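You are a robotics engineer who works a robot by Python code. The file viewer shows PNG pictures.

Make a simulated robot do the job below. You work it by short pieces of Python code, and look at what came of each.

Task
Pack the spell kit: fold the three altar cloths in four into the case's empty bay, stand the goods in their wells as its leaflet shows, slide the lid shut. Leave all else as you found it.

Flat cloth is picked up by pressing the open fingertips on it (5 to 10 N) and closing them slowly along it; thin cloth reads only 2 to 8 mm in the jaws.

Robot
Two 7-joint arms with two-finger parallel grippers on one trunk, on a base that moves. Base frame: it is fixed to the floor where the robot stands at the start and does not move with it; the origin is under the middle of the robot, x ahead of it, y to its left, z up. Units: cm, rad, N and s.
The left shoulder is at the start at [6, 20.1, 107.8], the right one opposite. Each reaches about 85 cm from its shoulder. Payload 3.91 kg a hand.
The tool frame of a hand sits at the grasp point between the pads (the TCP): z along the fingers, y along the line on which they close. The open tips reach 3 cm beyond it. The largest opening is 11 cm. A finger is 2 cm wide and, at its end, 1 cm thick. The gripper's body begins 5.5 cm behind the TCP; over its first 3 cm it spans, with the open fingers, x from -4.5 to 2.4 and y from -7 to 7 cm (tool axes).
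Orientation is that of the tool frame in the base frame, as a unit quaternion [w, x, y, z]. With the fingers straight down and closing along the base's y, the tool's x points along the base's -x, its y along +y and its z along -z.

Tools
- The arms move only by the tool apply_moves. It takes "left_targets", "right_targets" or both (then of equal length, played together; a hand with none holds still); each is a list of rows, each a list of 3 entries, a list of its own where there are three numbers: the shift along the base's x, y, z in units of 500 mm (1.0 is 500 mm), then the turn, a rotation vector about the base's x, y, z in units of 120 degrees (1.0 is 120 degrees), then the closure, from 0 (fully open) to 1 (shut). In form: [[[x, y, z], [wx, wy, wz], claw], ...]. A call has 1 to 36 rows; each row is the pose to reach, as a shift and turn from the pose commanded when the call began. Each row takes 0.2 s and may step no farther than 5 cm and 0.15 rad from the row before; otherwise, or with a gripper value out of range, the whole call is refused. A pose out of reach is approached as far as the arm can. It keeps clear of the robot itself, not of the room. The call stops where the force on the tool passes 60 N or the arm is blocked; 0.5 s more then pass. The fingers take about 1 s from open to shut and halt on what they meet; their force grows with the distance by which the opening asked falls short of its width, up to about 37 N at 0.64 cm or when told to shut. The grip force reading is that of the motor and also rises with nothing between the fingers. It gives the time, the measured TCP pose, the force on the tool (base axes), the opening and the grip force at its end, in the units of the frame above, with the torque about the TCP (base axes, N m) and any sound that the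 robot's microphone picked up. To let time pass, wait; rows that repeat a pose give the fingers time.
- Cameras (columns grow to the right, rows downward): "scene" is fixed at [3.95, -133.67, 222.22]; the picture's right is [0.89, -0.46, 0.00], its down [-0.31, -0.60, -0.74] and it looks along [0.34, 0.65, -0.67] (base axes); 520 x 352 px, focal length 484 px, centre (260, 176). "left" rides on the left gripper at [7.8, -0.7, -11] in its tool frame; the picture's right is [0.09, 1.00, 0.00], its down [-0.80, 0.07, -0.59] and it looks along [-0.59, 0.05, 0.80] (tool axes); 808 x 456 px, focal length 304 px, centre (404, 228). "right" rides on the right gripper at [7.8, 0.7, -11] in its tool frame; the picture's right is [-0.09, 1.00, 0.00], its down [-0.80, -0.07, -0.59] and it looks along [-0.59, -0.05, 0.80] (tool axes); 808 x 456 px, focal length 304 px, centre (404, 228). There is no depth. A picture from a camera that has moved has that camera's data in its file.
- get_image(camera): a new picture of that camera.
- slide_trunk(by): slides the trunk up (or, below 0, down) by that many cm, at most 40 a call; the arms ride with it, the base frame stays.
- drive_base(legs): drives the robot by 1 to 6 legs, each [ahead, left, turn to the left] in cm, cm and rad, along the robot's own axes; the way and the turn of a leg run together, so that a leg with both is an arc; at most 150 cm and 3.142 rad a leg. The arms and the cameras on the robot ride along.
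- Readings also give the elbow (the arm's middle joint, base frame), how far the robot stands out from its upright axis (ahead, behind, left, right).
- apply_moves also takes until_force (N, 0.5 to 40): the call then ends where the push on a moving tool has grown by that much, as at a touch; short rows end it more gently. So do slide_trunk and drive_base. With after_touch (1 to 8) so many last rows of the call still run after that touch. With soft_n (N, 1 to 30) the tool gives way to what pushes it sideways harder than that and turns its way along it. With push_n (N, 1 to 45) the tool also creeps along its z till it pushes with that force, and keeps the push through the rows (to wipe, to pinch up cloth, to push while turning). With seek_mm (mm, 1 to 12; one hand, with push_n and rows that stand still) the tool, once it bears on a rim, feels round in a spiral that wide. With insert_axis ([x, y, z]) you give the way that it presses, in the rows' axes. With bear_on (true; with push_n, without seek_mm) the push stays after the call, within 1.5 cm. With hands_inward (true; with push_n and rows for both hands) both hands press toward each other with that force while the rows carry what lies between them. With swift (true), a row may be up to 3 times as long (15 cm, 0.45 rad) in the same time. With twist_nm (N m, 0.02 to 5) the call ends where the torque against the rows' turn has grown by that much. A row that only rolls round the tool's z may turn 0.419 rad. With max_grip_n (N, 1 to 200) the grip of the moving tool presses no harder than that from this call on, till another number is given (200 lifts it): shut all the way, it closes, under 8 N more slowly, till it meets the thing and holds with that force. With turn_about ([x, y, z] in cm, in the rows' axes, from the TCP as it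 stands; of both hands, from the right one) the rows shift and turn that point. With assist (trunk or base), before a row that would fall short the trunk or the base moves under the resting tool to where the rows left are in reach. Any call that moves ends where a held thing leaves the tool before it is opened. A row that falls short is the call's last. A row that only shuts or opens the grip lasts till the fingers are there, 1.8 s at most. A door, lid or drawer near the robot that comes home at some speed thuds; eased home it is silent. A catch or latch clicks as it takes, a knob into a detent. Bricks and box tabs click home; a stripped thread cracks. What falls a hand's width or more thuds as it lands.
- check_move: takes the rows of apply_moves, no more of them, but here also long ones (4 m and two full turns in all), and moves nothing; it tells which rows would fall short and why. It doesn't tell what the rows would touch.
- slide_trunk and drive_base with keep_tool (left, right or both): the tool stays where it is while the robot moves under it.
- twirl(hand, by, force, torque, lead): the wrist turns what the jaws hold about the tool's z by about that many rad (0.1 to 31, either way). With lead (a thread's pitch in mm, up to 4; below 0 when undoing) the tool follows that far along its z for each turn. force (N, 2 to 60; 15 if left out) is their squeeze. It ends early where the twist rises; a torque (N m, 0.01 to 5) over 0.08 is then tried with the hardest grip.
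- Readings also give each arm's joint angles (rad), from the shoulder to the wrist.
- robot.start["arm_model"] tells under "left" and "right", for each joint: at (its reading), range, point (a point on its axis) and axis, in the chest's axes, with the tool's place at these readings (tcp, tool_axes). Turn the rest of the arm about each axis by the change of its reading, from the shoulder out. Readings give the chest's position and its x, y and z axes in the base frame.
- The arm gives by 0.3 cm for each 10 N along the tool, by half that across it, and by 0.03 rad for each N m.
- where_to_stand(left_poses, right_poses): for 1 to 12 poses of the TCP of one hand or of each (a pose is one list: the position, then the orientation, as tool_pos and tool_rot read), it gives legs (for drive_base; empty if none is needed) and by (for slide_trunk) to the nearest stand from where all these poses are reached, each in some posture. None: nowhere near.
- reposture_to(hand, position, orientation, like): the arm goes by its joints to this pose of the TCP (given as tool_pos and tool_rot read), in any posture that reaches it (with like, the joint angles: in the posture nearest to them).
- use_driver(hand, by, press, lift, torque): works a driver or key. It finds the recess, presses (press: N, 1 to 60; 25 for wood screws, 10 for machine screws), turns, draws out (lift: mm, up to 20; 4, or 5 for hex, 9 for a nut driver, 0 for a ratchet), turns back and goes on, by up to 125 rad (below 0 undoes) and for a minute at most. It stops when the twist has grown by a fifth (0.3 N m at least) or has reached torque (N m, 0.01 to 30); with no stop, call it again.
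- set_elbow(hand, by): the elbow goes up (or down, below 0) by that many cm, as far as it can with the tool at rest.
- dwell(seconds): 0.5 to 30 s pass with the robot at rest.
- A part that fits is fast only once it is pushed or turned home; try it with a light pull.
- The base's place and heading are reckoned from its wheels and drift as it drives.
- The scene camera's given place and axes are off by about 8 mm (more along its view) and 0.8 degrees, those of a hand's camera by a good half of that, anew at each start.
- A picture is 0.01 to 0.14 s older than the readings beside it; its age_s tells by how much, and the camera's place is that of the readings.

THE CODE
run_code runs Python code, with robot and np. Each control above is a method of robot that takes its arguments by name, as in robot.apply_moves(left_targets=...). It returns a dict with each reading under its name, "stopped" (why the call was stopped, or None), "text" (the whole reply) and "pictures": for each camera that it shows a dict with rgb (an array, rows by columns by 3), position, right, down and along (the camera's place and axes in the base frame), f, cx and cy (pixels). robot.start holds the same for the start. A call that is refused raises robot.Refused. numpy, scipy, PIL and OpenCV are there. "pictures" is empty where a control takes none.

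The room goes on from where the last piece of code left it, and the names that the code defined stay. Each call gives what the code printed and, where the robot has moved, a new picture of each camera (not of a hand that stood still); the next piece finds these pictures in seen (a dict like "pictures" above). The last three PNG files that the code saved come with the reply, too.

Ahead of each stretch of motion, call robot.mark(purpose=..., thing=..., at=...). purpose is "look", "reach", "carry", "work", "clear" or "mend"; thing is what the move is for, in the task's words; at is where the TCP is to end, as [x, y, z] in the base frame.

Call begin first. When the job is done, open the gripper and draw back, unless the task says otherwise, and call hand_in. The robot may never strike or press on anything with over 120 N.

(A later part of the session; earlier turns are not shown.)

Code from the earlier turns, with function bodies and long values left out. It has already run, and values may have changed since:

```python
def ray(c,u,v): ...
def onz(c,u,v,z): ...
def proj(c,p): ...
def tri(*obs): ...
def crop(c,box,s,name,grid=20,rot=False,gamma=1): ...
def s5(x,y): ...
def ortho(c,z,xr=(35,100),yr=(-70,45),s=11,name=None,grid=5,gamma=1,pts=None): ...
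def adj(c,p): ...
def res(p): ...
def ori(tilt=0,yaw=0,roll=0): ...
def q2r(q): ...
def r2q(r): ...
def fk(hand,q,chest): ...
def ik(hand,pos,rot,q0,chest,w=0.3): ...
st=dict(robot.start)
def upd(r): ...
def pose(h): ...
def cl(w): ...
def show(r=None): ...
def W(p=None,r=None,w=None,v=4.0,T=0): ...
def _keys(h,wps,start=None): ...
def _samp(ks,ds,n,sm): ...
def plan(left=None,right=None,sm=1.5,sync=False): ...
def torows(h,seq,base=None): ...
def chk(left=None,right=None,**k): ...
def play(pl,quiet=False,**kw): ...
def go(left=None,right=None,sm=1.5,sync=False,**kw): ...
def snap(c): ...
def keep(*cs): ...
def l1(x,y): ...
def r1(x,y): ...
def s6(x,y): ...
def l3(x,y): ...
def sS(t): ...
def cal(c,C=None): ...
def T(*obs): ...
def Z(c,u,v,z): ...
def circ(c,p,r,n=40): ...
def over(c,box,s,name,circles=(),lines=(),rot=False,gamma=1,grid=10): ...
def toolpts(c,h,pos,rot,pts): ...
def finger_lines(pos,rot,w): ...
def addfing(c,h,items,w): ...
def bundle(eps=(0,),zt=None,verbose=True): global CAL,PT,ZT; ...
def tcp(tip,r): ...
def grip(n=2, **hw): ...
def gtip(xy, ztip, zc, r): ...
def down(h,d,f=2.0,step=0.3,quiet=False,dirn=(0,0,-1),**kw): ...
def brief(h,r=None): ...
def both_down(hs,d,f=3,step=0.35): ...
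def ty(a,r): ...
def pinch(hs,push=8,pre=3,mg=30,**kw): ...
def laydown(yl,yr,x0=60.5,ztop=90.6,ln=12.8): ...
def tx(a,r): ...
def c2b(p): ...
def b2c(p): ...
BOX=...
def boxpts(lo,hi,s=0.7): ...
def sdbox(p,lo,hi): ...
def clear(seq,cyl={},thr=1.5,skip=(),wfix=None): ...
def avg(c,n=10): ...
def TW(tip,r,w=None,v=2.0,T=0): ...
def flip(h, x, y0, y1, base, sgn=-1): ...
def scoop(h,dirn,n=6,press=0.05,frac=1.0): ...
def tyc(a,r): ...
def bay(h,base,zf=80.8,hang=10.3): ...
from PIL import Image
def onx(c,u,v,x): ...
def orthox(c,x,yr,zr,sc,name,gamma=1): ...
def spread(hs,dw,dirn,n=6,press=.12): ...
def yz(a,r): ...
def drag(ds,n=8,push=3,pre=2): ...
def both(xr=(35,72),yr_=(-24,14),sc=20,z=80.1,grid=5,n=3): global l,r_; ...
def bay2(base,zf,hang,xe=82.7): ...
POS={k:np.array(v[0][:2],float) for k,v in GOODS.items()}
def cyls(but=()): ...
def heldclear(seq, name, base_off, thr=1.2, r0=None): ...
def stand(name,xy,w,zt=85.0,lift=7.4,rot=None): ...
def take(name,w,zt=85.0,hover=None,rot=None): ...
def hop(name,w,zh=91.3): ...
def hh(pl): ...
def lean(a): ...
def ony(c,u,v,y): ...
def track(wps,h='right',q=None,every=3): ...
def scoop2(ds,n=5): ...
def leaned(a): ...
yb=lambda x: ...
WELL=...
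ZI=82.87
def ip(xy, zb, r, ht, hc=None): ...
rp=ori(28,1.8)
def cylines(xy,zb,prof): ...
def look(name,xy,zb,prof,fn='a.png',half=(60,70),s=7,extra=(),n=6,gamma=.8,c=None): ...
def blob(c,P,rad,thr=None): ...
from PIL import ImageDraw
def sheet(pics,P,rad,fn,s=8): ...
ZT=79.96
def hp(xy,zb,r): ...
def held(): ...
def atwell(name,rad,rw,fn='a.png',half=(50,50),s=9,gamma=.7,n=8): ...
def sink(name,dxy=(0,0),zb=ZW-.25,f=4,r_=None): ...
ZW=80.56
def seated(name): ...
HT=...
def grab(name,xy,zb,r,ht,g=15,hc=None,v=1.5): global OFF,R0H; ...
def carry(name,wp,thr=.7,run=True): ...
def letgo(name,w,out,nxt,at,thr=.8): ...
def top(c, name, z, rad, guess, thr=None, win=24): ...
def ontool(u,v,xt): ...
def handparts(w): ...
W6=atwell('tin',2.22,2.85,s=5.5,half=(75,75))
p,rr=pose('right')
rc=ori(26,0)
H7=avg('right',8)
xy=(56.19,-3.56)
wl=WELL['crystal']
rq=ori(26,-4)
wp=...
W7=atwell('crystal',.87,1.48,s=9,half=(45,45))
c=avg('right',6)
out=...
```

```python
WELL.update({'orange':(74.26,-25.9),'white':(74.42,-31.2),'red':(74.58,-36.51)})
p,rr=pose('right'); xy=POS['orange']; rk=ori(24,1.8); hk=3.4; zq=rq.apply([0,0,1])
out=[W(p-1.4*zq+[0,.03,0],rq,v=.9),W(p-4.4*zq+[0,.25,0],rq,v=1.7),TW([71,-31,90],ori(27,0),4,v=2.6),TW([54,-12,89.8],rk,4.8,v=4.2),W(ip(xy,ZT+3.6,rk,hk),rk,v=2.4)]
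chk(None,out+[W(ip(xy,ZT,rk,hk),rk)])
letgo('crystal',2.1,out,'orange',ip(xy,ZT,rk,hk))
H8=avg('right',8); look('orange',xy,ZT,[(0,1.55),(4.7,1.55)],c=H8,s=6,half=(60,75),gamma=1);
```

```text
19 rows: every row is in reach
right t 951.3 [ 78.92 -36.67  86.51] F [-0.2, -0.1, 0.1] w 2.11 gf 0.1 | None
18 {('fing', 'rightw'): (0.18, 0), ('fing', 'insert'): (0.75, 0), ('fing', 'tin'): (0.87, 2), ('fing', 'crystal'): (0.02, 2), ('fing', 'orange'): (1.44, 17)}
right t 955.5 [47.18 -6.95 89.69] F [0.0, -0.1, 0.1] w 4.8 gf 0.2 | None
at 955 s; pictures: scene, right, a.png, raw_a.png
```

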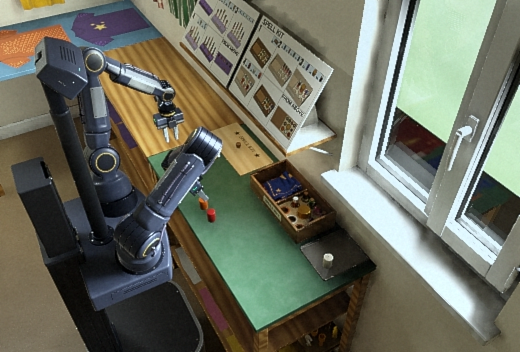

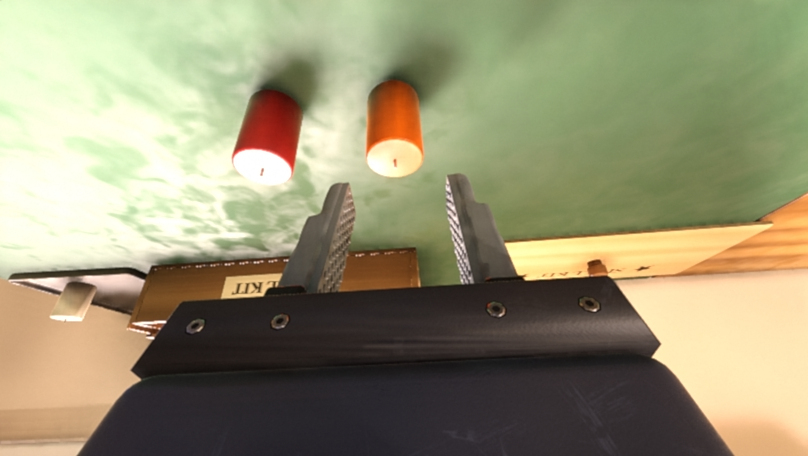

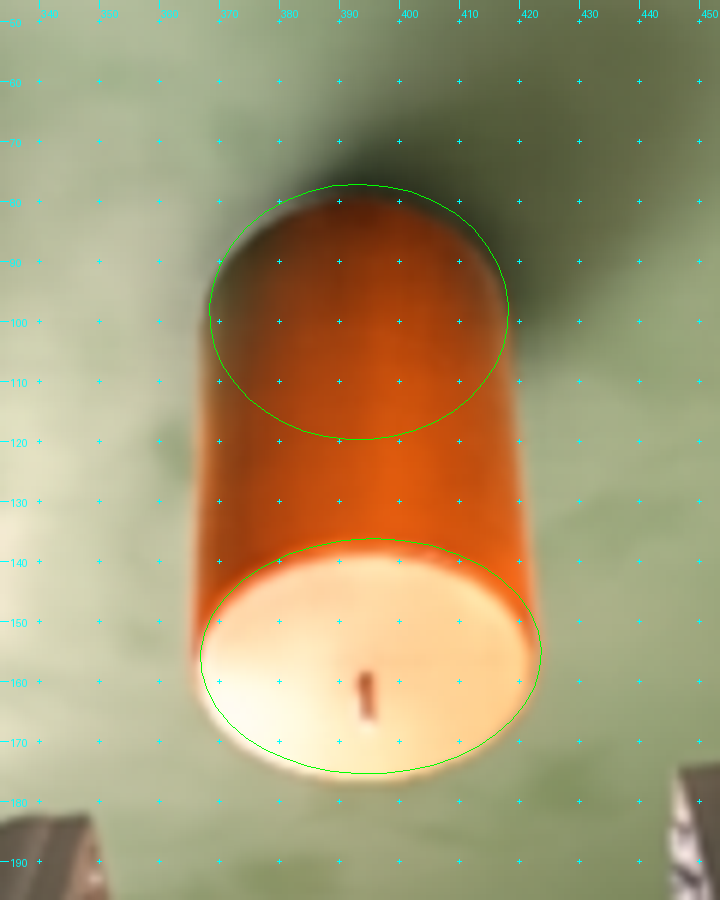

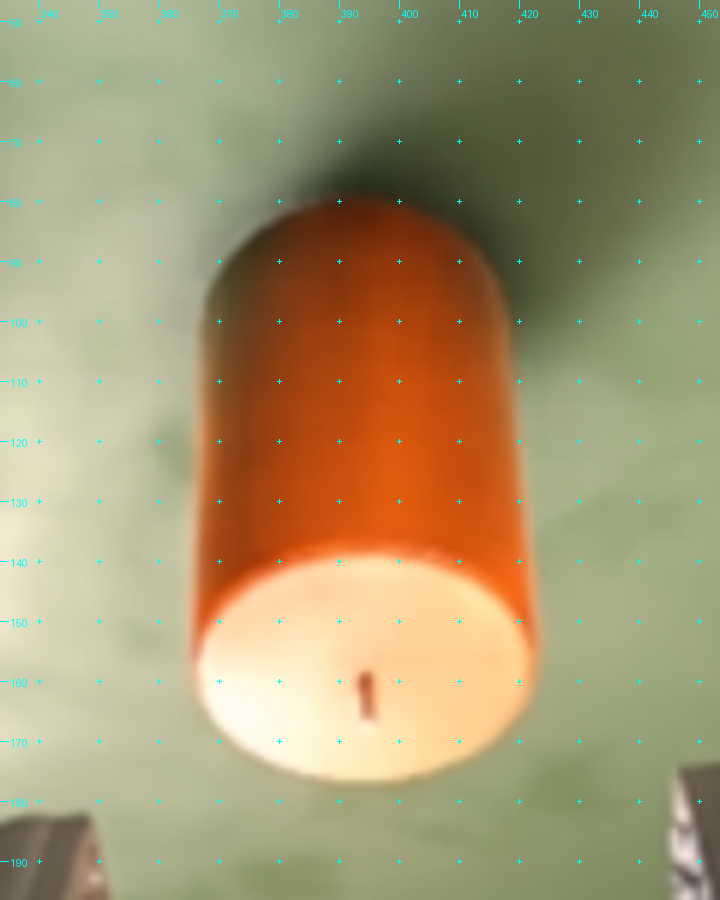

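```python
xy=(48.22,-7.09); grab('orange',xy,ZT,rk,hk,hc=4.1); wl=WELL['orange']; rt=ori(30,1.8)
wp=[W(hp((48.5,-7.3),ZT+3.5,rk),rk,v=1.6),W(hp((56,-13),88.0,rk),rk,v=2.8),W(hp((66,-22.5),88.7,rt),rt,v=3),W(hp((73.7,-25.8),88.5,rt),rt,v=2.4),W(hp((wl[0],wl[1]),85.5,rk),rk,v=1.4),W(hp(wl,83.35,rk),rk,v=.8)]
carry('orange',wp,thr=.6); W8=atwell('orange',1.55,2.15,s=6.5,half=(62,62))
```

```text
right t 957.2 [47.3  -7.21 86.15] F [-0.1, 0.0, 0.2] w 4.8 gf 0.1 | None
right t 958.6 [47.32 -7.2  86.17] F [-0.8, 0.0, 2.2] w 3.07 gf 13.9 | None
off [1.69 0.11 6.04]
21 {('fing', 'front'): (1.99, 20), ('fing', 'div'): (1.79, 20)} {'front': (1.03, 14), 'div': (1.63, 18)}
right t 963.1 [ 73.32 -25.93  89.55] F [-0.3, 0.0, -0.2] w 3.07 gf 13.5 | None
base [ 74.26 -25.93  83.35] well [ 74.26 -25.9   82.87]
at 963 s; pictures: scene, right, a.png, raw_a.png
```

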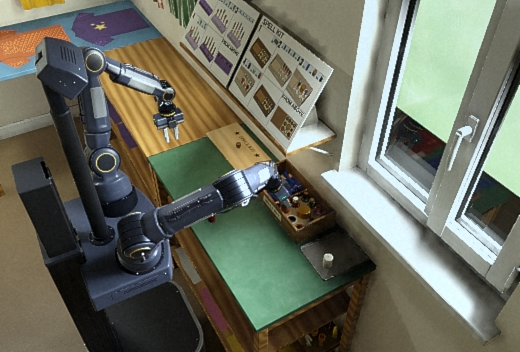

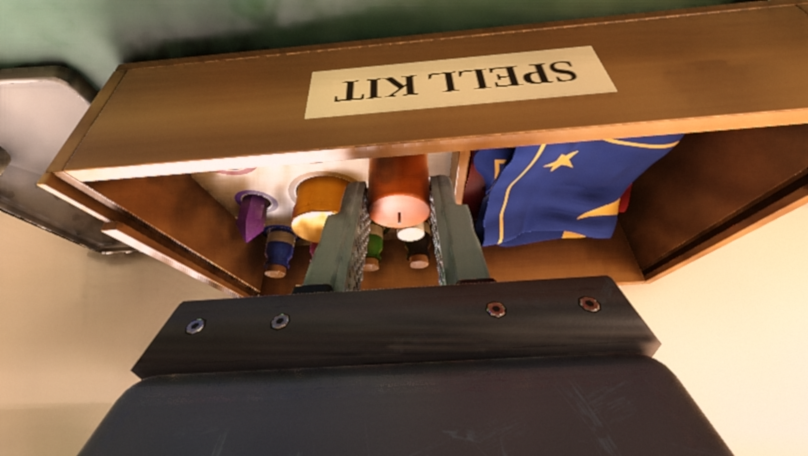

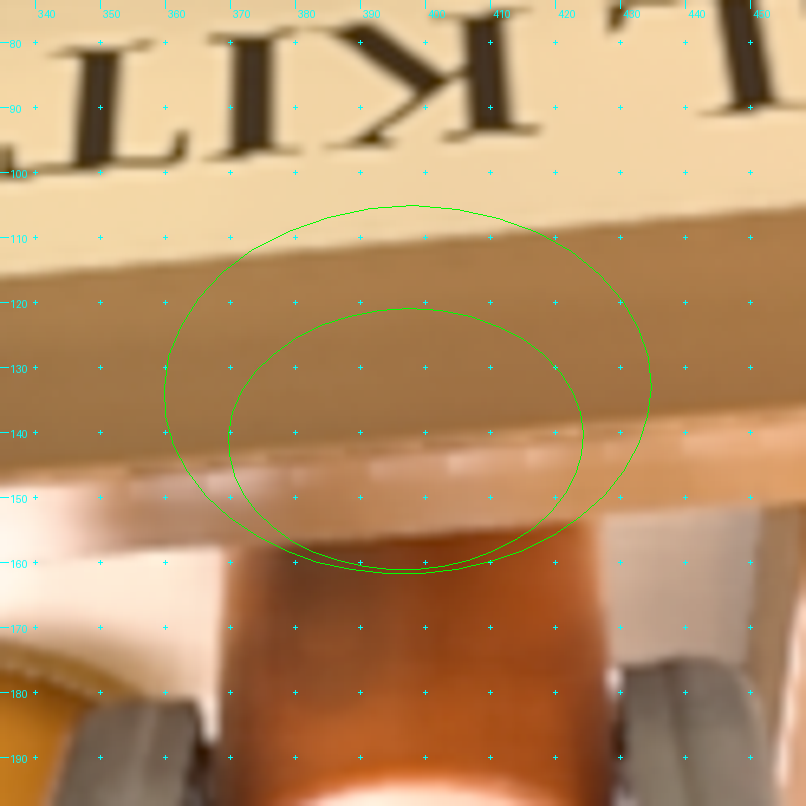

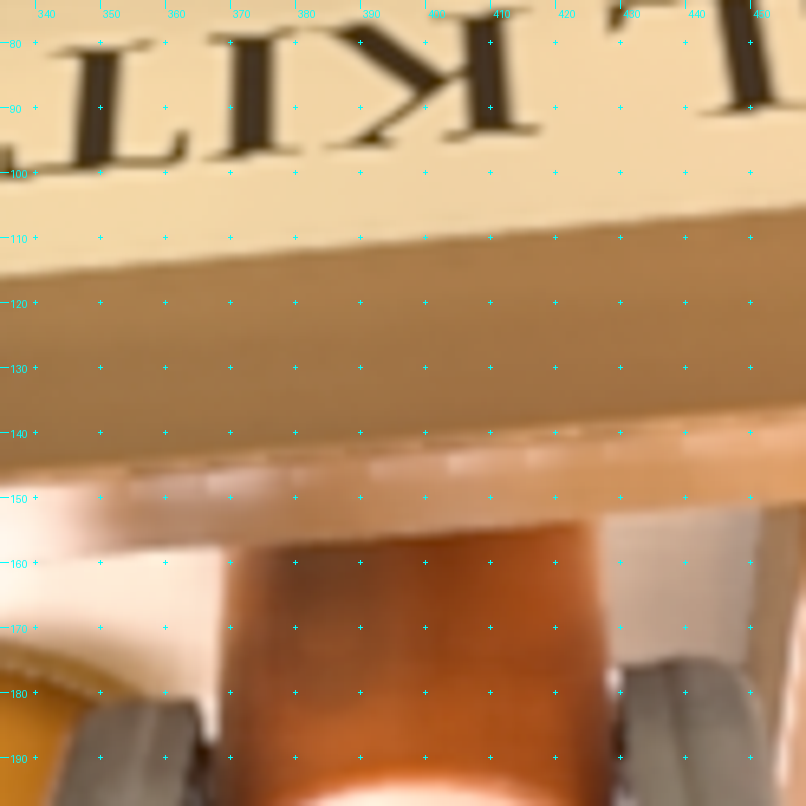

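```python
r=sink('orange',(0,-.02),r_=rk,zb=ZW-.15,f=4)
```

```text
right t 965.7 [ 73.32 -25.95  86.78] F [0.2, 0.1, -0.3] w 3.07 gf 13.9 | stopped in row 9 (right hand): the force on the tool changed by as much as was asked; the commanded pose now lies on the row's line, as far along as the tool got
base [ 74.2  -25.94  80.57]
at 966 s; pictures: scene, right
```

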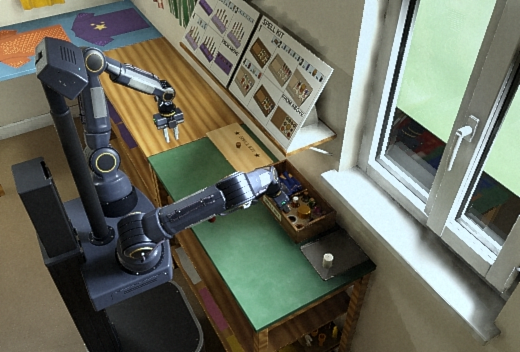

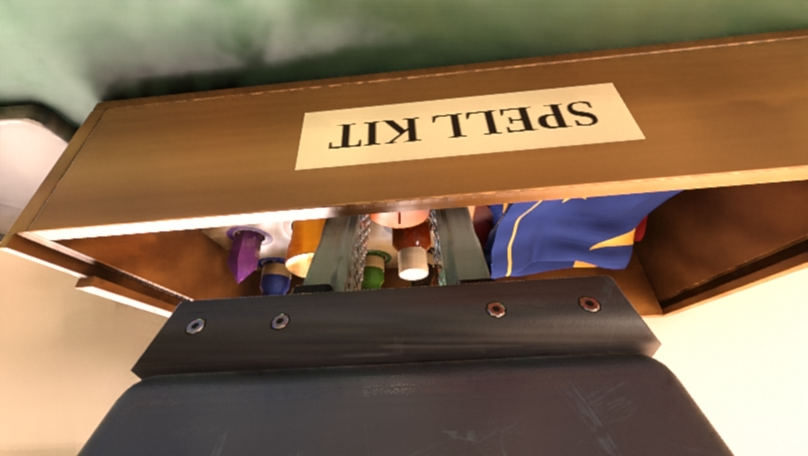

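```python
p,rr=pose('right'); xy=POS['white']+[.15,0]; ZTR=80.35
out=[W(p+[0,0,1.8],rk,v=1.1),W(p+[-.3,-.3,5.2],rk,v=1.8),TW([74.3,-34,90.3],rk,4.8,v=2.8),TW([75,-48,90.1],rk,v=3.4),W(ip(xy,ZTR+3.6,rk,hk),rk,v=2.2)]
chk(None,out+[W(ip(xy,ZTR,rk,hk),rk)])
letgo('orange',3.5,out,'white',ip(xy,ZTR,rk,hk))
H9=avg('right',8); look('white',xy,ZTR,[(0,1.55),(4.7,1.55)],c=H9,s=6,half=(60,75),gamma=1.3);
```

```text
16 rows: every row is in reach
right t 966.8 [ 73.36 -25.95  86.76] F [0.2, 0.1, 0.1] w 4.06 gf 0.1 | None
16 {('fing', 'front'): (0.99, 0), ('fing', 'div'): (0.49, 0), ('fing', 'insert'): (1.05, 0), ('fing', 'orange'): (0.03, 1), ('fing', 'rightw'): (1.52, 9)}
right t 971.0 [ 74.46 -53.95  90.08] F [0.3, -0.1, -0.2] w 4.77 gf 0.1 | None
at 971 s; pictures: scene, right, a.png, raw_a.png
```

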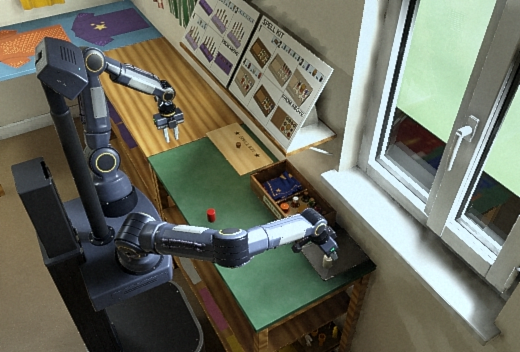

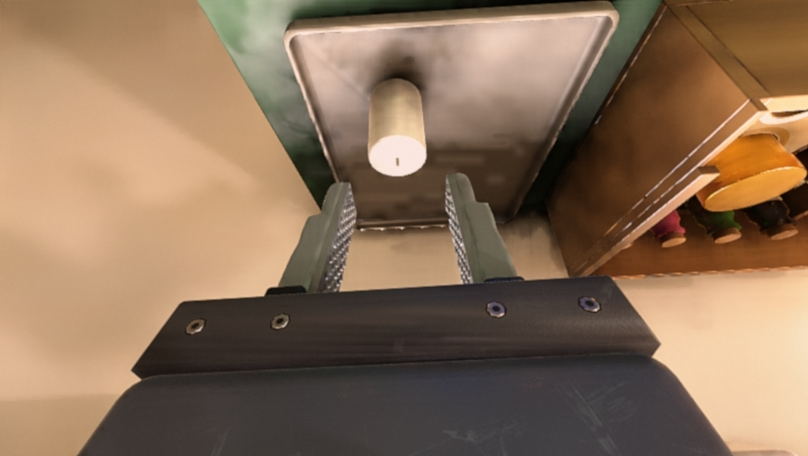

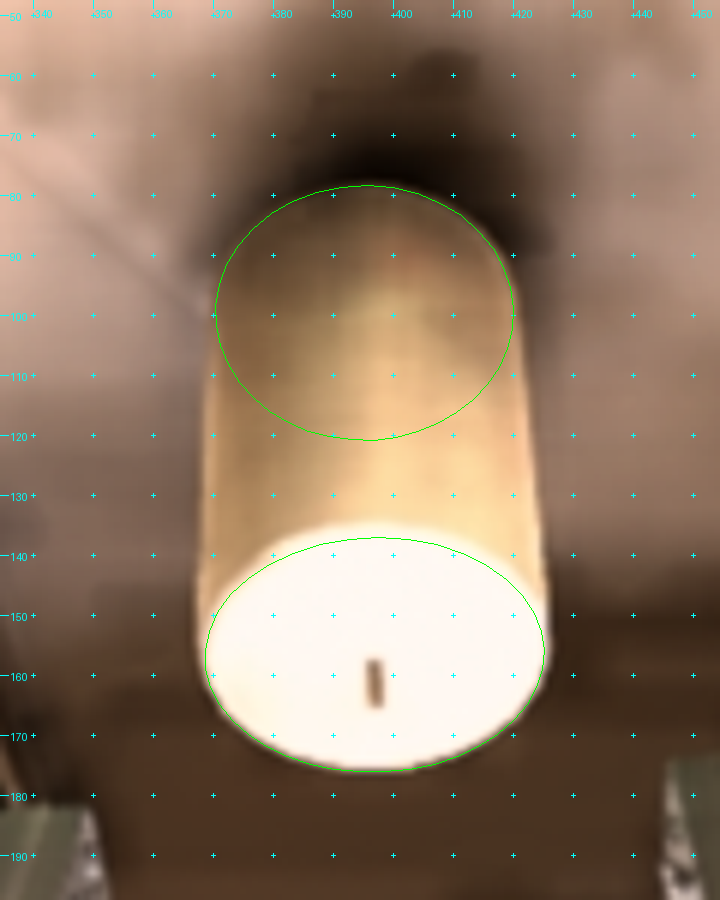

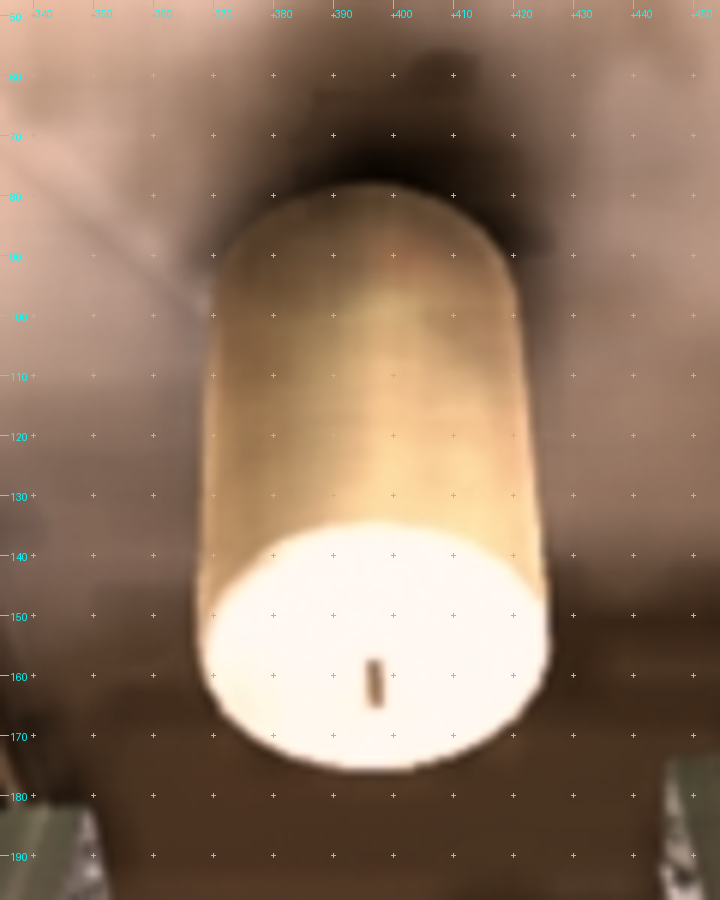

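```python
xy=(75.37,-54.02); grab('white',xy,ZTR,rk,hk,hc=4.1); wl=WELL['white']
wp=[W(hp(xy,84,rk),rk,v=1.6),W(hp((75,-50),88.9,rk),rk,v=2.4),W(hp((74.6,-43),89.7,rt),rt,v=2.4),W(hp((74.4,-37),89.5,rt),rt,v=2.4),W(hp((74.4,-32.2),87.3,rt),rt,v=2),W(hp(wl,85.2,rk),rk,v=1.3),W(hp(wl,83.35,rk),rk,v=.8)]
carry('white',wp,thr=.6); W9=atwell('white',1.55,2.15,s=5,half=(62,70))
```

```text
right t 972.2 [ 74.49 -54.03  86.55] F [0.2, -0.2, 0.0] w 4.77 gf 0.1 | None
right t 973.6 [ 74.48 -54.05  86.51] F [0.4, 0.1, 0.2] w 3.07 gf 14.0 | None
off [ 1.72 -0.04  5.98]
19 {('fing', 'orange'): (1.16, 18)} {'rightw': (1.15, 10), 'front': (1.48, 14), 'tin': (1.2, 18), 'orange': (1.99, 18)}
right t 977.7 [ 73.53 -31.16  89.55] F [0.2, 0.0, -0.4] w 3.07 gf 13.4 | None
base [ 74.37 -31.21  83.38] well [ 74.42 -31.2   82.87]
at 978 s; pictures: scene, right, a.png, raw_a.png
```

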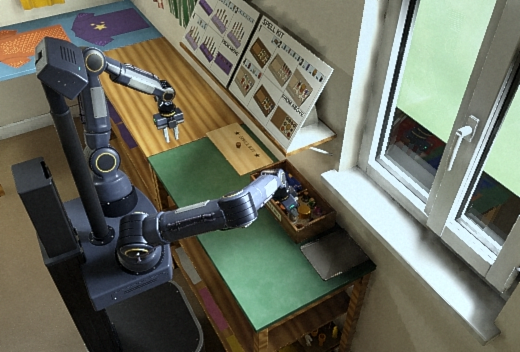

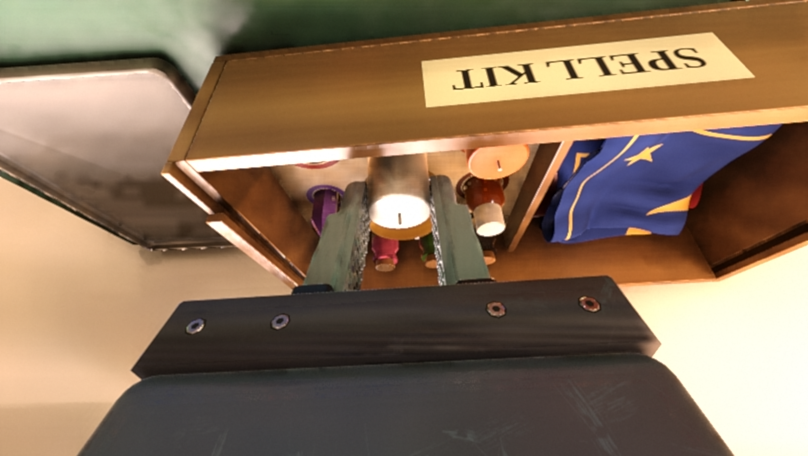

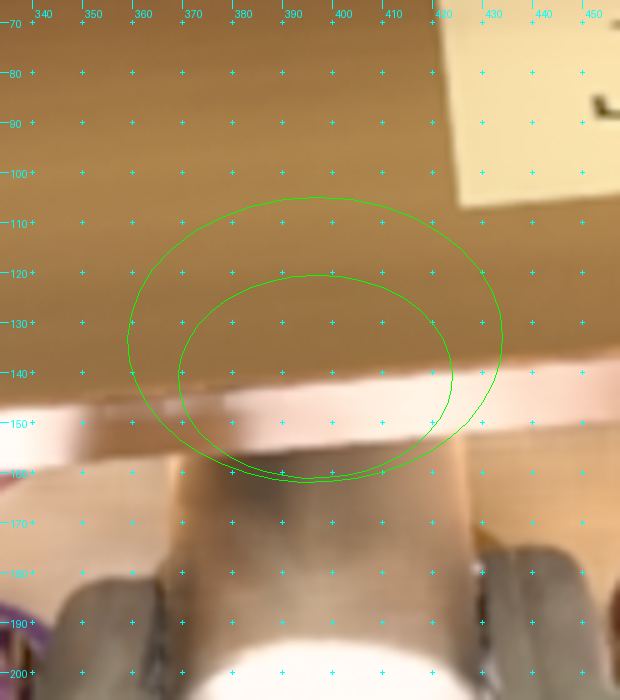

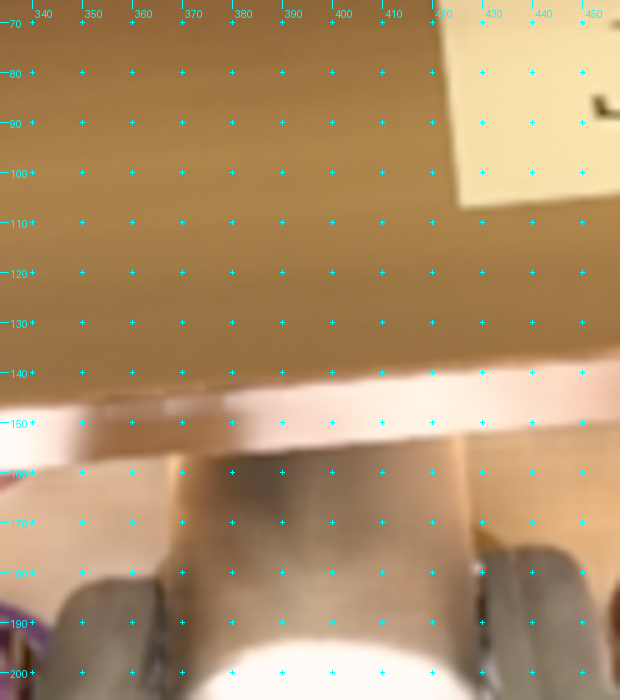

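```python
r=sink('white',(0,-.02),r_=rk,zb=ZW-.15,f=4)
yw=BOX['rightw'][1][1]
BOX['rightw']=([3.0,-17.25,80],[17.4,yw,88.3]); BOX['rightw0']=([0,-17.25,80],[3.0,yw,87.25]); BOX['rightg']=([0,-17.25,80],[3.0,yw-.35,87.75])
seated('white')
for t,yaw,roll in ((24,1.8,0),(24,-8,-1.5),(28,-12,-1.5),(20,-8,-1.5)):
    r1=ori(t,1.8); P=ip((48,0),ZT,r1,3.85,4.4); off=r1.inv().apply(np.r_[48,0,ZT]-P); r2=tx(roll,ori(t,yaw))
    for zb in (80.56,81.1,81.6):
        Q=np.r_[WELL['red'],zb]-r2.apply(off)
        print(t,yaw,zb,[{k[1]:v[0] for k,v in clear([(Q,r2,cl(w_))],cyls(('red',)),thr=.9,skip=('table',)).items()} for w_ in (3.1,3.7)])
```

```text
right t 979.8 [ 73.56 -31.21  86.71] F [-0.9, -0.1, 3.0] w 3.07 gf 13.4 | None
base [ 74.44 -31.19  80.55]
24 1.8 80.56 [{'rightw': 0.03, 'rightw0': 0.03, 'rightg': 0.38}, {'rightw': -0.27, 'rightw0': -0.27, 'rightg': 0.08, 'white': 0.76}]
24 1.8 81.1 [{'rightw': 0.03, 'rightw0': 0.03, 'rightg': 0.38}, {'rightw': -0.27, 'rightw0': -0.15, 'rightg': 0.08, 'white': 0.76}]
24 1.8 81.6 [{'rightw': 0.03, 'rightw0': 0.35, 'rightg': 0.38}, {'rightw': -0.21, 'rightw0': 0.18, 'rightg': 0.08, 'white': 0.76}]
24 -8 80.56 [{'front': 0.54, 'rightw': 0.25, 'rightw0': 0.33, 'rightg': 0.67, 'white': 0.78}, {'front': 0.5, 'rightw': -0.04, 'rightw0': 0.05, 'rightg': 0.37, 'white': 0.55}]
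24 -8 81.1 [{'front': 0.75, 'rightw': 0.25, 'rightw0': 0.49, 'rightg': 0.67, 'white': 0.86}, {'front': 0.71, 'rightw': -0.04, 'rightw0': 0.21, 'rightg': 0.38, 'white': 0.56}]
24 -8 81.6 [{'rightw': 0.3, 'rightw0': 0.69, 'rightg': 0.82, 'white': 0.87}, {'rightw': 0.04, 'rightw0': 0.4, 'rightg': 0.54, 'white': 0.57}]
28 -12 80.56 [{'front': 0.17, 'rightw': 0.33, 'rightw0': 0.38, 'rightg': 0.69, 'white': 0.56}, {'front': 0.13, 'rightw': 0.04, 'rightw0': 0.12, 'rightg': 0.39, 'white': 0.38}]
28 -12 81.1 [{'front': 0.42, 'rightw': 0.33, 'rightw0': 0.58, 'rightg': 0.72, 'white': 0.79}, {'front': 0.35, 'rightw': 0.04, 'rightw0': 0.32, 'rightg': 0.45, 'white': 0.49}]
28 -12 81.6 [{'front': 0.64, 'rightw': 0.37, 'rightw0': 0.72, 'white': 0.8}, {'front': 0.58, 'rightw': 0.1, 'rightw0': 0.42, 'rightg': 0.64, 'white': 0.5}]
20 -8 80.56 [{'front': 0.75, 'rightw': 0.23, 'rightw0': 0.32, 'rightg': 0.67, 'white': 0.84}, {'front': 0.7, 'rightw': -0.07, 'rightw0': 0.03, 'rightg': 0.37, 'white': 0.55}]
20 -8 81.1 [{'rightw': 0.23, 'rightw0': 0.51, 'rightg': 0.67, 'white': 0.86}, {'front': 0.88, 'rightw': -0.07, 'rightw0': 0.24, 'rightg': 0.37, 'white': 0.56}]
20 -8 81.6 [{'rightw': 0.29, 'rightw0': 0.7, 'rightg': 0.83, 'white': 0.87}, {'rightw': 0.02, 'rightw0': 0.4, 'rightg': 0.56, 'white': 0.58}]
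at 980 s; pictures: scene, right
```

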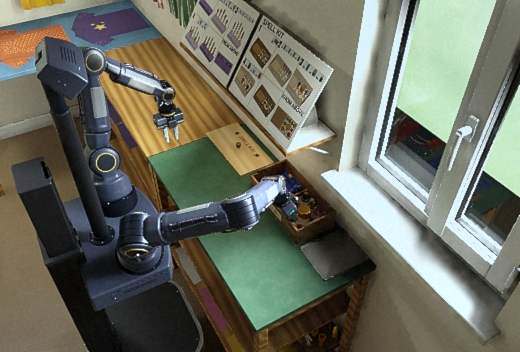

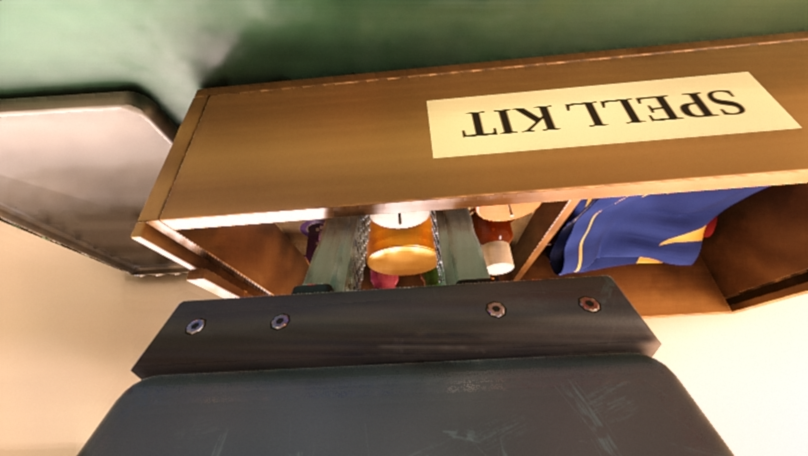

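```python
p,rr=pose('right'); xy=POS['red']+[.15,0]; hk2=3.7
out=[W(p+[0,0,1.8],rk,v=1.1),W(p+[-.5,0,5.3],rk,v=1.8),TW([67,-27,89.8],rk,4.8,v=2.8),TW([53,-16.8,89.2],rk,v=4),W(ip(xy,ZT+3.3,rk,hk2),rk,v=2.4)]
chk(None,out+[W(ip(xy,ZT,rk,hk2),rk)])
letgo('white',3.45,out,'red',ip(xy,ZT,rk,hk2))
H10=avg('right',8); look('red',xy,ZT,[(0,1.55),(4.7,1.55)],c=H10,s=6,half=(60,75),gamma=1);
```

```text
16 rows: every row is in reach
right t 981.2 [ 73.6  -31.17  86.58] F [0.0, 0.2, -0.1] w 3.69 gf 0.1 | None
15 {('fing', 'front'): (1.0, 0), ('fing', 'insert'): (0.9, 0), ('fing', 'orange'): (0.82, 0), ('fing', 'white'): (-0.03, 0), ('fing', 'red'): (1.55, 14)}
right t 985.3 [ 47.25 -14.65  89.64] F [-0.1, 0.2, 0.2] w 4.8 gf 0.1 | None
at 985 s; pictures: scene, right, a.png, raw_a.png
```

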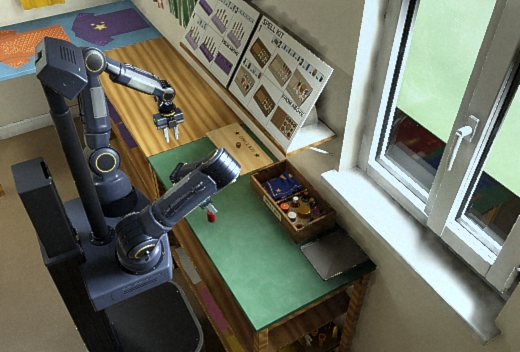

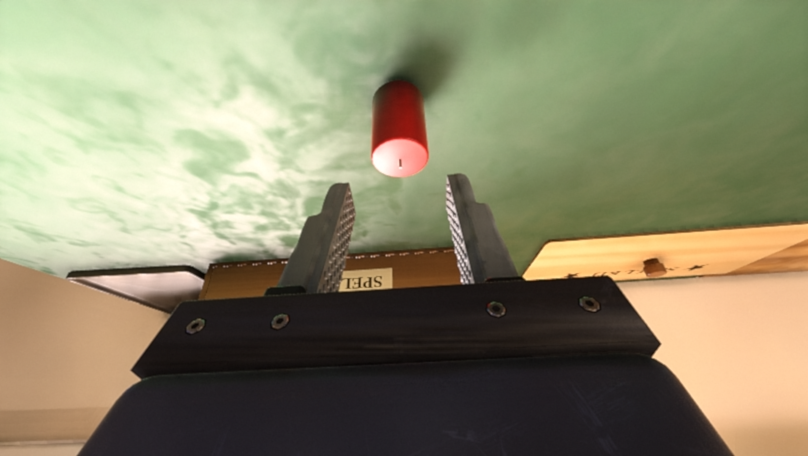

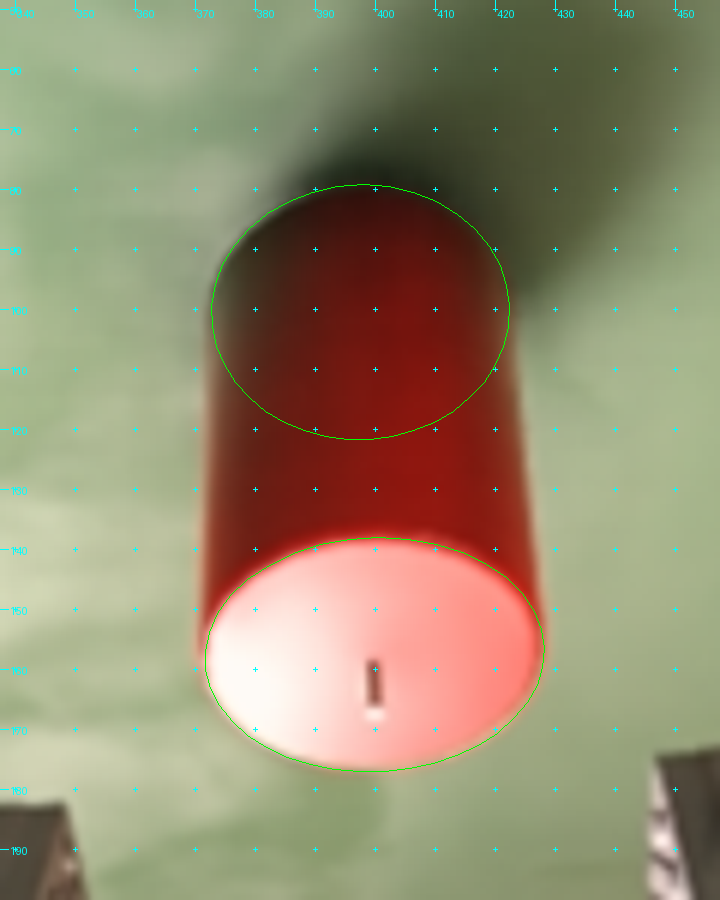

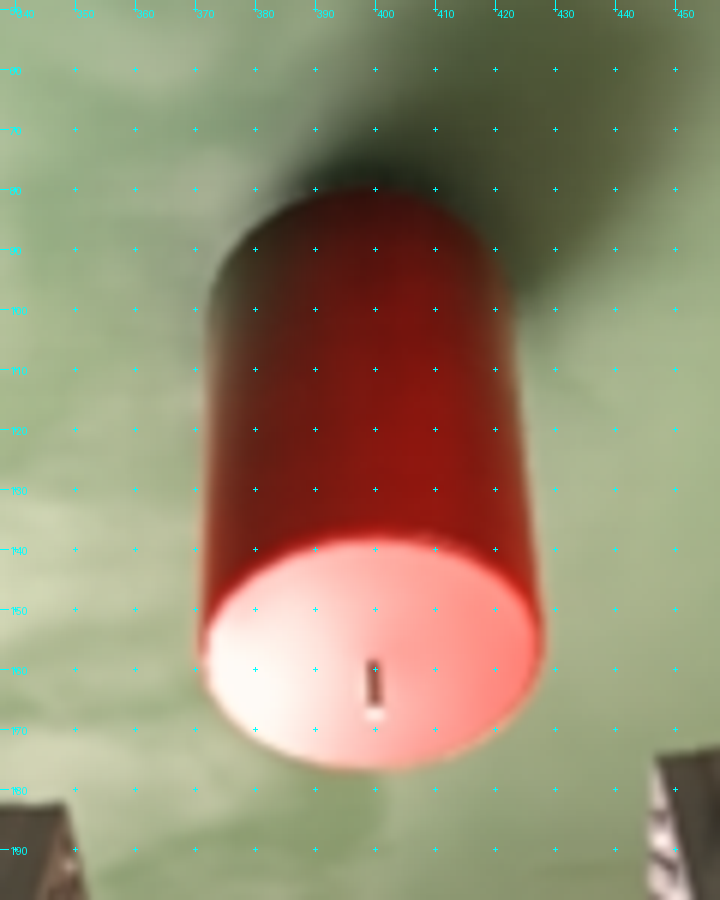

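```python
xy=(48.17,-14.54); grab('red',xy,ZT,rk,hk2,hc=4.3); wl=WELL['red']; rq=tx(-1.3,ori(24,-10)); rt2=ori(29,-8)
wp=[W(hp((48.5,-14.8),ZT+3.5,rk),rk,v=1.6),W(hp((56,-21),88.0,rk),rk,v=2.8),W(hp((66,-31.5),88.7,rt2),ori(29,-4),v=3),W(hp((73.8,-35.9),88.6,rt2),rt2,v=2.4),W(hp((wl[0],wl[1]+.25),85.8,rq),rq,v=1.3),W(hp((wl[0],wl[1]+.04),83.35,rq),rq,v=.7)]
carry('red',wp,thr=.45); W10=atwell('red',1.55,2.15,s=5,half=(62,70))
```

```text
right t 986.5 [ 47.22 -14.55  86.43] F [0.0, -0.1, 0.2] w 4.8 gf 0.0 | None
right t 988.4 [ 47.21 -14.52  86.45] F [-0.6, 0.9, 2.2] w 3.07 gf 13.9 | None
off [ 1.76 -0.03  6.32]
22 {('fing', 'rightw'): (0.49, 21), ('fing', 'rightg'): (1.13, 21), ('fing', 'rightw0'): (0.79, 21), ('fing', 'front'): (1.63, 21), ('fing', 'white'): (1.08, 21)} {'front': (1.12, 15), 'rightw': (1.49, 21), 'rightw0': (1.62, 21), 'white': (1.8, 17), 'rightg': (1.95, 21)}
right t 993.2 [ 73.66 -36.2   89.76] F [-0.1, 0.1, -0.4] w 3.07 gf 14.1 | None
base [ 74.62 -36.55  83.28] well [ 74.58 -36.51  82.87]
at 993 s; pictures: scene, right, a.png, raw_a.png
```

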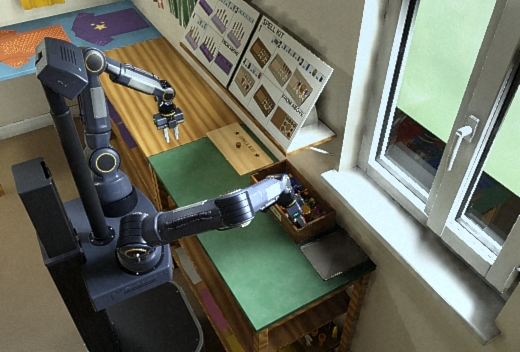

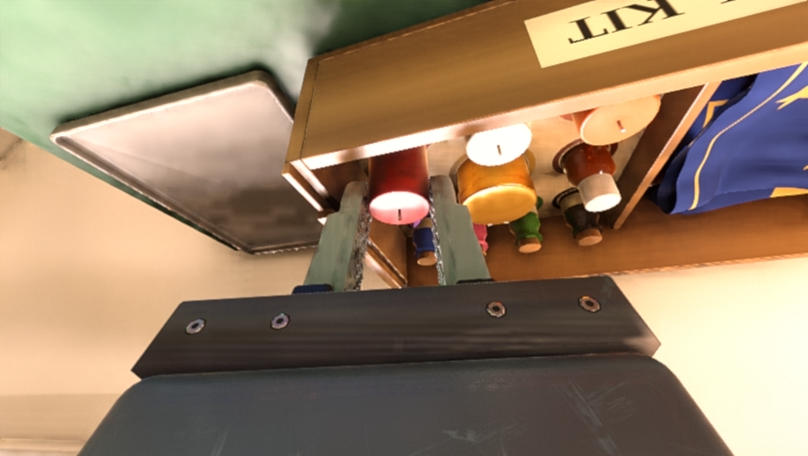

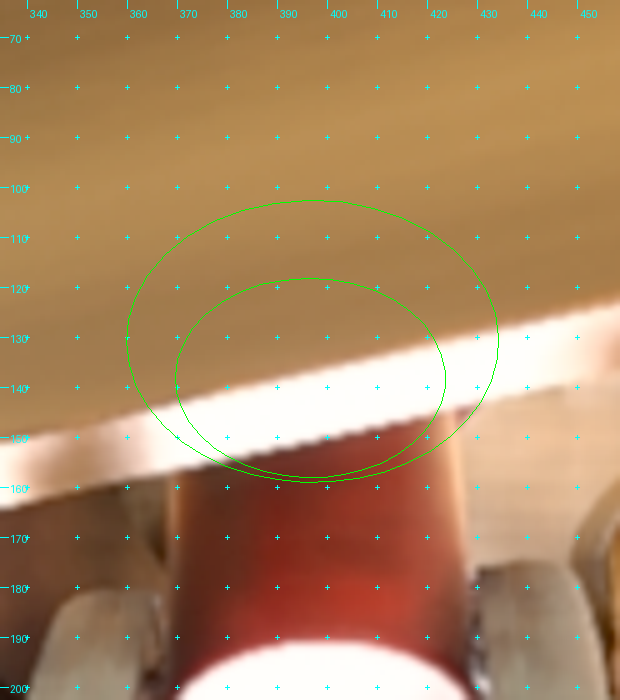

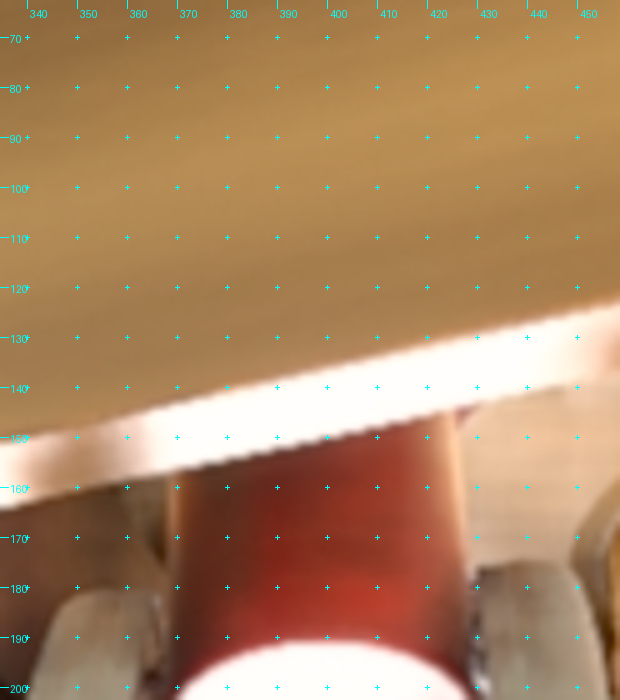

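```python
r=sink('red',(0,.01),r_=rq,zb=ZW-.1,f=4); print(st['right_ft_torque'])
```

```text
right t 995.3 [ 73.58 -36.18  87.07] F [0.3, -0.4, 1.0] w 3.07 gf 14.5 | None
base [ 74.49 -36.51  80.58]
[0.0, -0.02, 0.0]
at 995 s; pictures: scene, right
```

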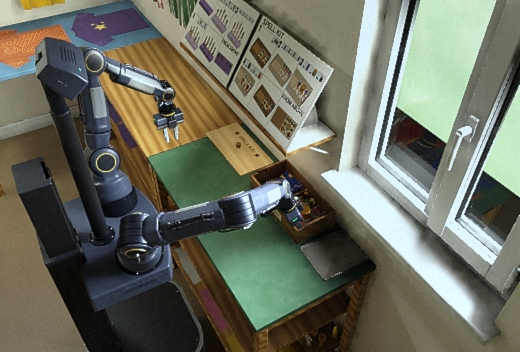

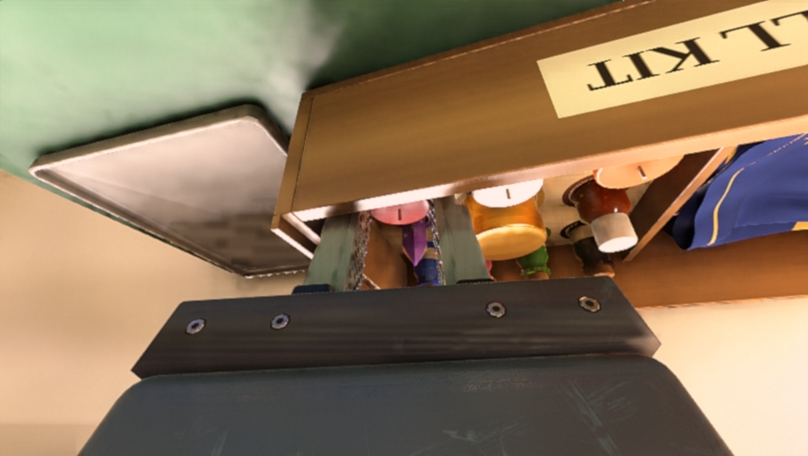

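```python
seated('red'); p,rr=pose('right')
robot.mark(purpose='clear',thing='red candle',at=[73,-45,97])
r=play({'right':[(p+[0,.05,.03],rq,cl(3.45)),(p+[0,.14,.06],rq,cl(3.45)),(p+[0,.14,.06],rq,cl(3.45))]},quiet=True); brief('right')
p,rr=pose('right'); ro=ori(0,12)
out=[W(p+[0,.03,1.6],rq,v=.8),W(p+[-.3,.1,5],rq,v=1.7),W([73,-41,95],ori(14,0),v=2.4),W([73,-45.5,97],ro,v=2)]
a=clear(plan(None,out)['right'],cyls(),thr=2.5,skip=('table',)); print(a); chk(None,out)
assert st['right_width']>3.25 and all(v[0]>.9 for v in a.values() if v[1]>4)
r=go(None,out,quiet=True); brief('right')
OV=avg('right',10); crop(OV,(400,60,800,290),2.8,'a.png',grid=0,gamma=.8)
```

```text
right t 995.9 [ 73.61 -36.01  86.95] F [0.0, -0.3, 0.0] w 3.47 gf 0.0 | None
{('fing', 'front'): (0.44, 0), ('fing', 'rightw'): (0.26, 0), ('fing', 'insert'): (1.11, 0), ('fing', 'rightw0'): (0.35, 0), ('fing', 'rightg'): (0.66, 0), ('fing', 'red'): (-0.27, 0), ('fing', 'tin'): (1.85, 1), ('fing', 'white'): (0.48, 0)}
11 rows: right hand would fall short: row 11 (row 11: joint 7 at its end (1 is at the shoulder); short by 0.7 cm and 0.052 rad; another posture of the arm reaches the last pose; with assist the robot looks for a place from which the rows are in reach)
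right t 999.2 [ 72.99 -44.83  96.77] F [-0.1, -0.2, -0.1] w 3.47 gf 0.0 | None
at 999 s; pictures: scene, right, a.png
```

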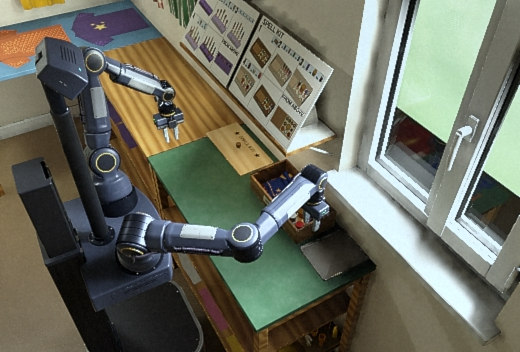

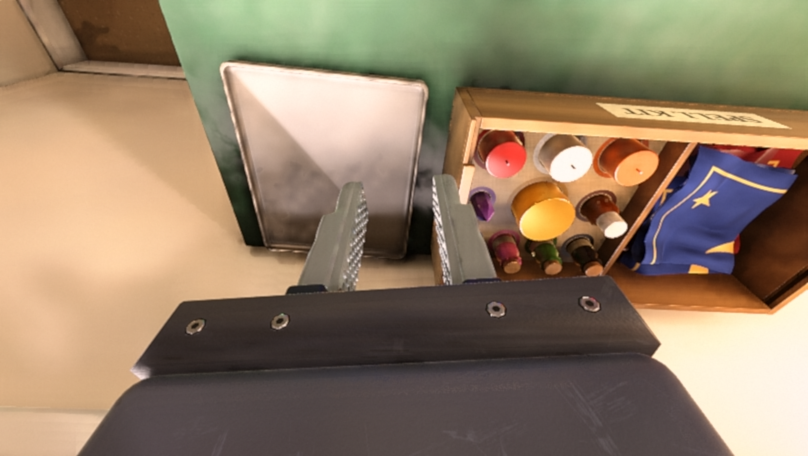

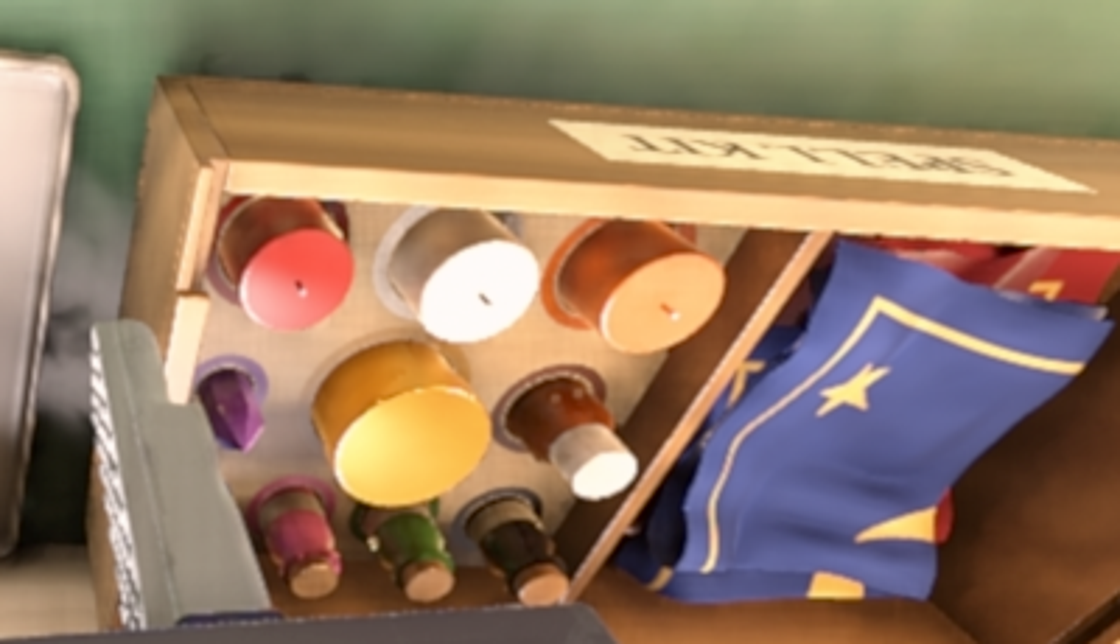

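```python
al=[(k,v) for k,v in globals().items() if isinstance(v,dict) and 'rgb' in v and 't' in v and v.get('cam') in('left','right')]
al.sort(key=lambda kv:kv[1]['t']); print([(k,round(v['t']),np.round(v['position']).tolist()) for k,v in al if v['t']<740])
```

```text
[('R', 0, [23.0, -40.0, 111.0]), ('L3', 12, [51.0, -11.0, 112.0]), ('Rn', 12, [34.0, -53.0, 111.0]), ('L4', 15, [52.0, 22.0, 99.0]), ('R4', 15, [51.0, -26.0, 103.0]), ('L5', 30, [53.0, 29.0, 105.0]), ('R5', 30, [57.0, -24.0, 103.0]), ('R6', 37, [67.0, -47.0, 97.0]), ('R7', 38, [67.0, -47.0, 96.0]), ('L6', 44, [53.0, 30.0, 95.0]), ('R8', 44, [53.0, -2.0, 95.0]), ('L7', 64, [36.0, 13.0, 91.0]), ('R9', 64, [49.0, -44.0, 108.0]), ('L8', 72, [38.0, 13.0, 92.0]), ('L9', 73, [38.0, 13.0, 85.0]), ('L10', 77, [40.0, 13.0, 101.0]), ('L11', 81, [47.0, 31.0, 97.0]), ('R11', 81, [47.0, -3.0, 97.0]), ('L12', 84, [48.0, 31.0, 94.0]), ('R12', 84, [48.0, -3.0, 94.0]), ('L13', 90, [41.0, 31.0, 93.0]), ('R13', 90, [41.0, -3.0, 93.0]), ('L14', 93, [50.0, 30.0, 100.0]), ('R14', 93, [50.0, -2.0, 100.0]), ('L15', 100, [45.0, 22.0, 94.0]), ('L16', 106, [44.0, -3.0, 93.0]), ('L17', 109, [39.0, 10.0, 99.0]), ('R10', 109, [49.0, -44.0, 108.0]), ('L18', 115, [38.0, 10.0, 85.0]), ('L19', 134, [62.0, -0.0, 105.0]), ('L20', 160, [40.0, 16.0, 106.0]), ('R20', 169, [45.0, -2.0, 102.0]), ('R21', 170, [44.0, 4.0, 96.0]), ('L21', 185, [38.0, 31.0, 93.0]), ('R22', 185, [38.0, -2.0, 93.0]), ('L22', 192, [39.0, 31.0, 95.0]), ('R23', 192, [39.0, -2.0, 95.0]), ('L23', 194, [45.0, 30.0, 102.0]), ('R24', 194, [45.0, -2.0, 102.0]), ('L24', 204, [60.0, 30.0, 106.0]), ('R25', 204, [60.0, -2.0, 106.0]), ('L25', 211, [50.0, 29.0, 101.0]), ('R26', 211, [50.0, -1.0, 101.0]), ('R27', 218, [53.0, -9.0, 99.0]), ('L26', 229, [44.0, -4.0, 93.0]), ('L27', 234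, [43.0, 10.0, 101.0]), ('L28', 237, [44.0, 13.0, 94.0]), ('L29', 239, [44.0, 11.0, 94.0]), ('Lx', 255, [72.0, -6.0, 102.0]), ('Lb', 311, [42.0, -10.0, 101.0]), ('La', 319, [48.0, -26.0, 94.0]), ('Ra', 328, [50.0, -25.0, 95.0]), ('Rb', 330, [50.0, -25.0, 95.0]), ('RB1', 545, [55.0, -60.0, 98.0]), ('LB1', 545, [55.0, -28.0, 98.0]), ('RB2', 553, [59.0, -60.0, 106.0]), ('LB2', 553, [59.0, -28.0, 106.0]), ('LB3', 658, [51.0, -26.0, 119.0]), ('RB3', 658, [51.0, -60.0, 120.0]), ('c3', 730, [46.0, 28.0, 110.0]), ('cr', 736, [43.0, -51.0, 109.0])]
at 999 s; pictures: none, as the robot has not moved
```

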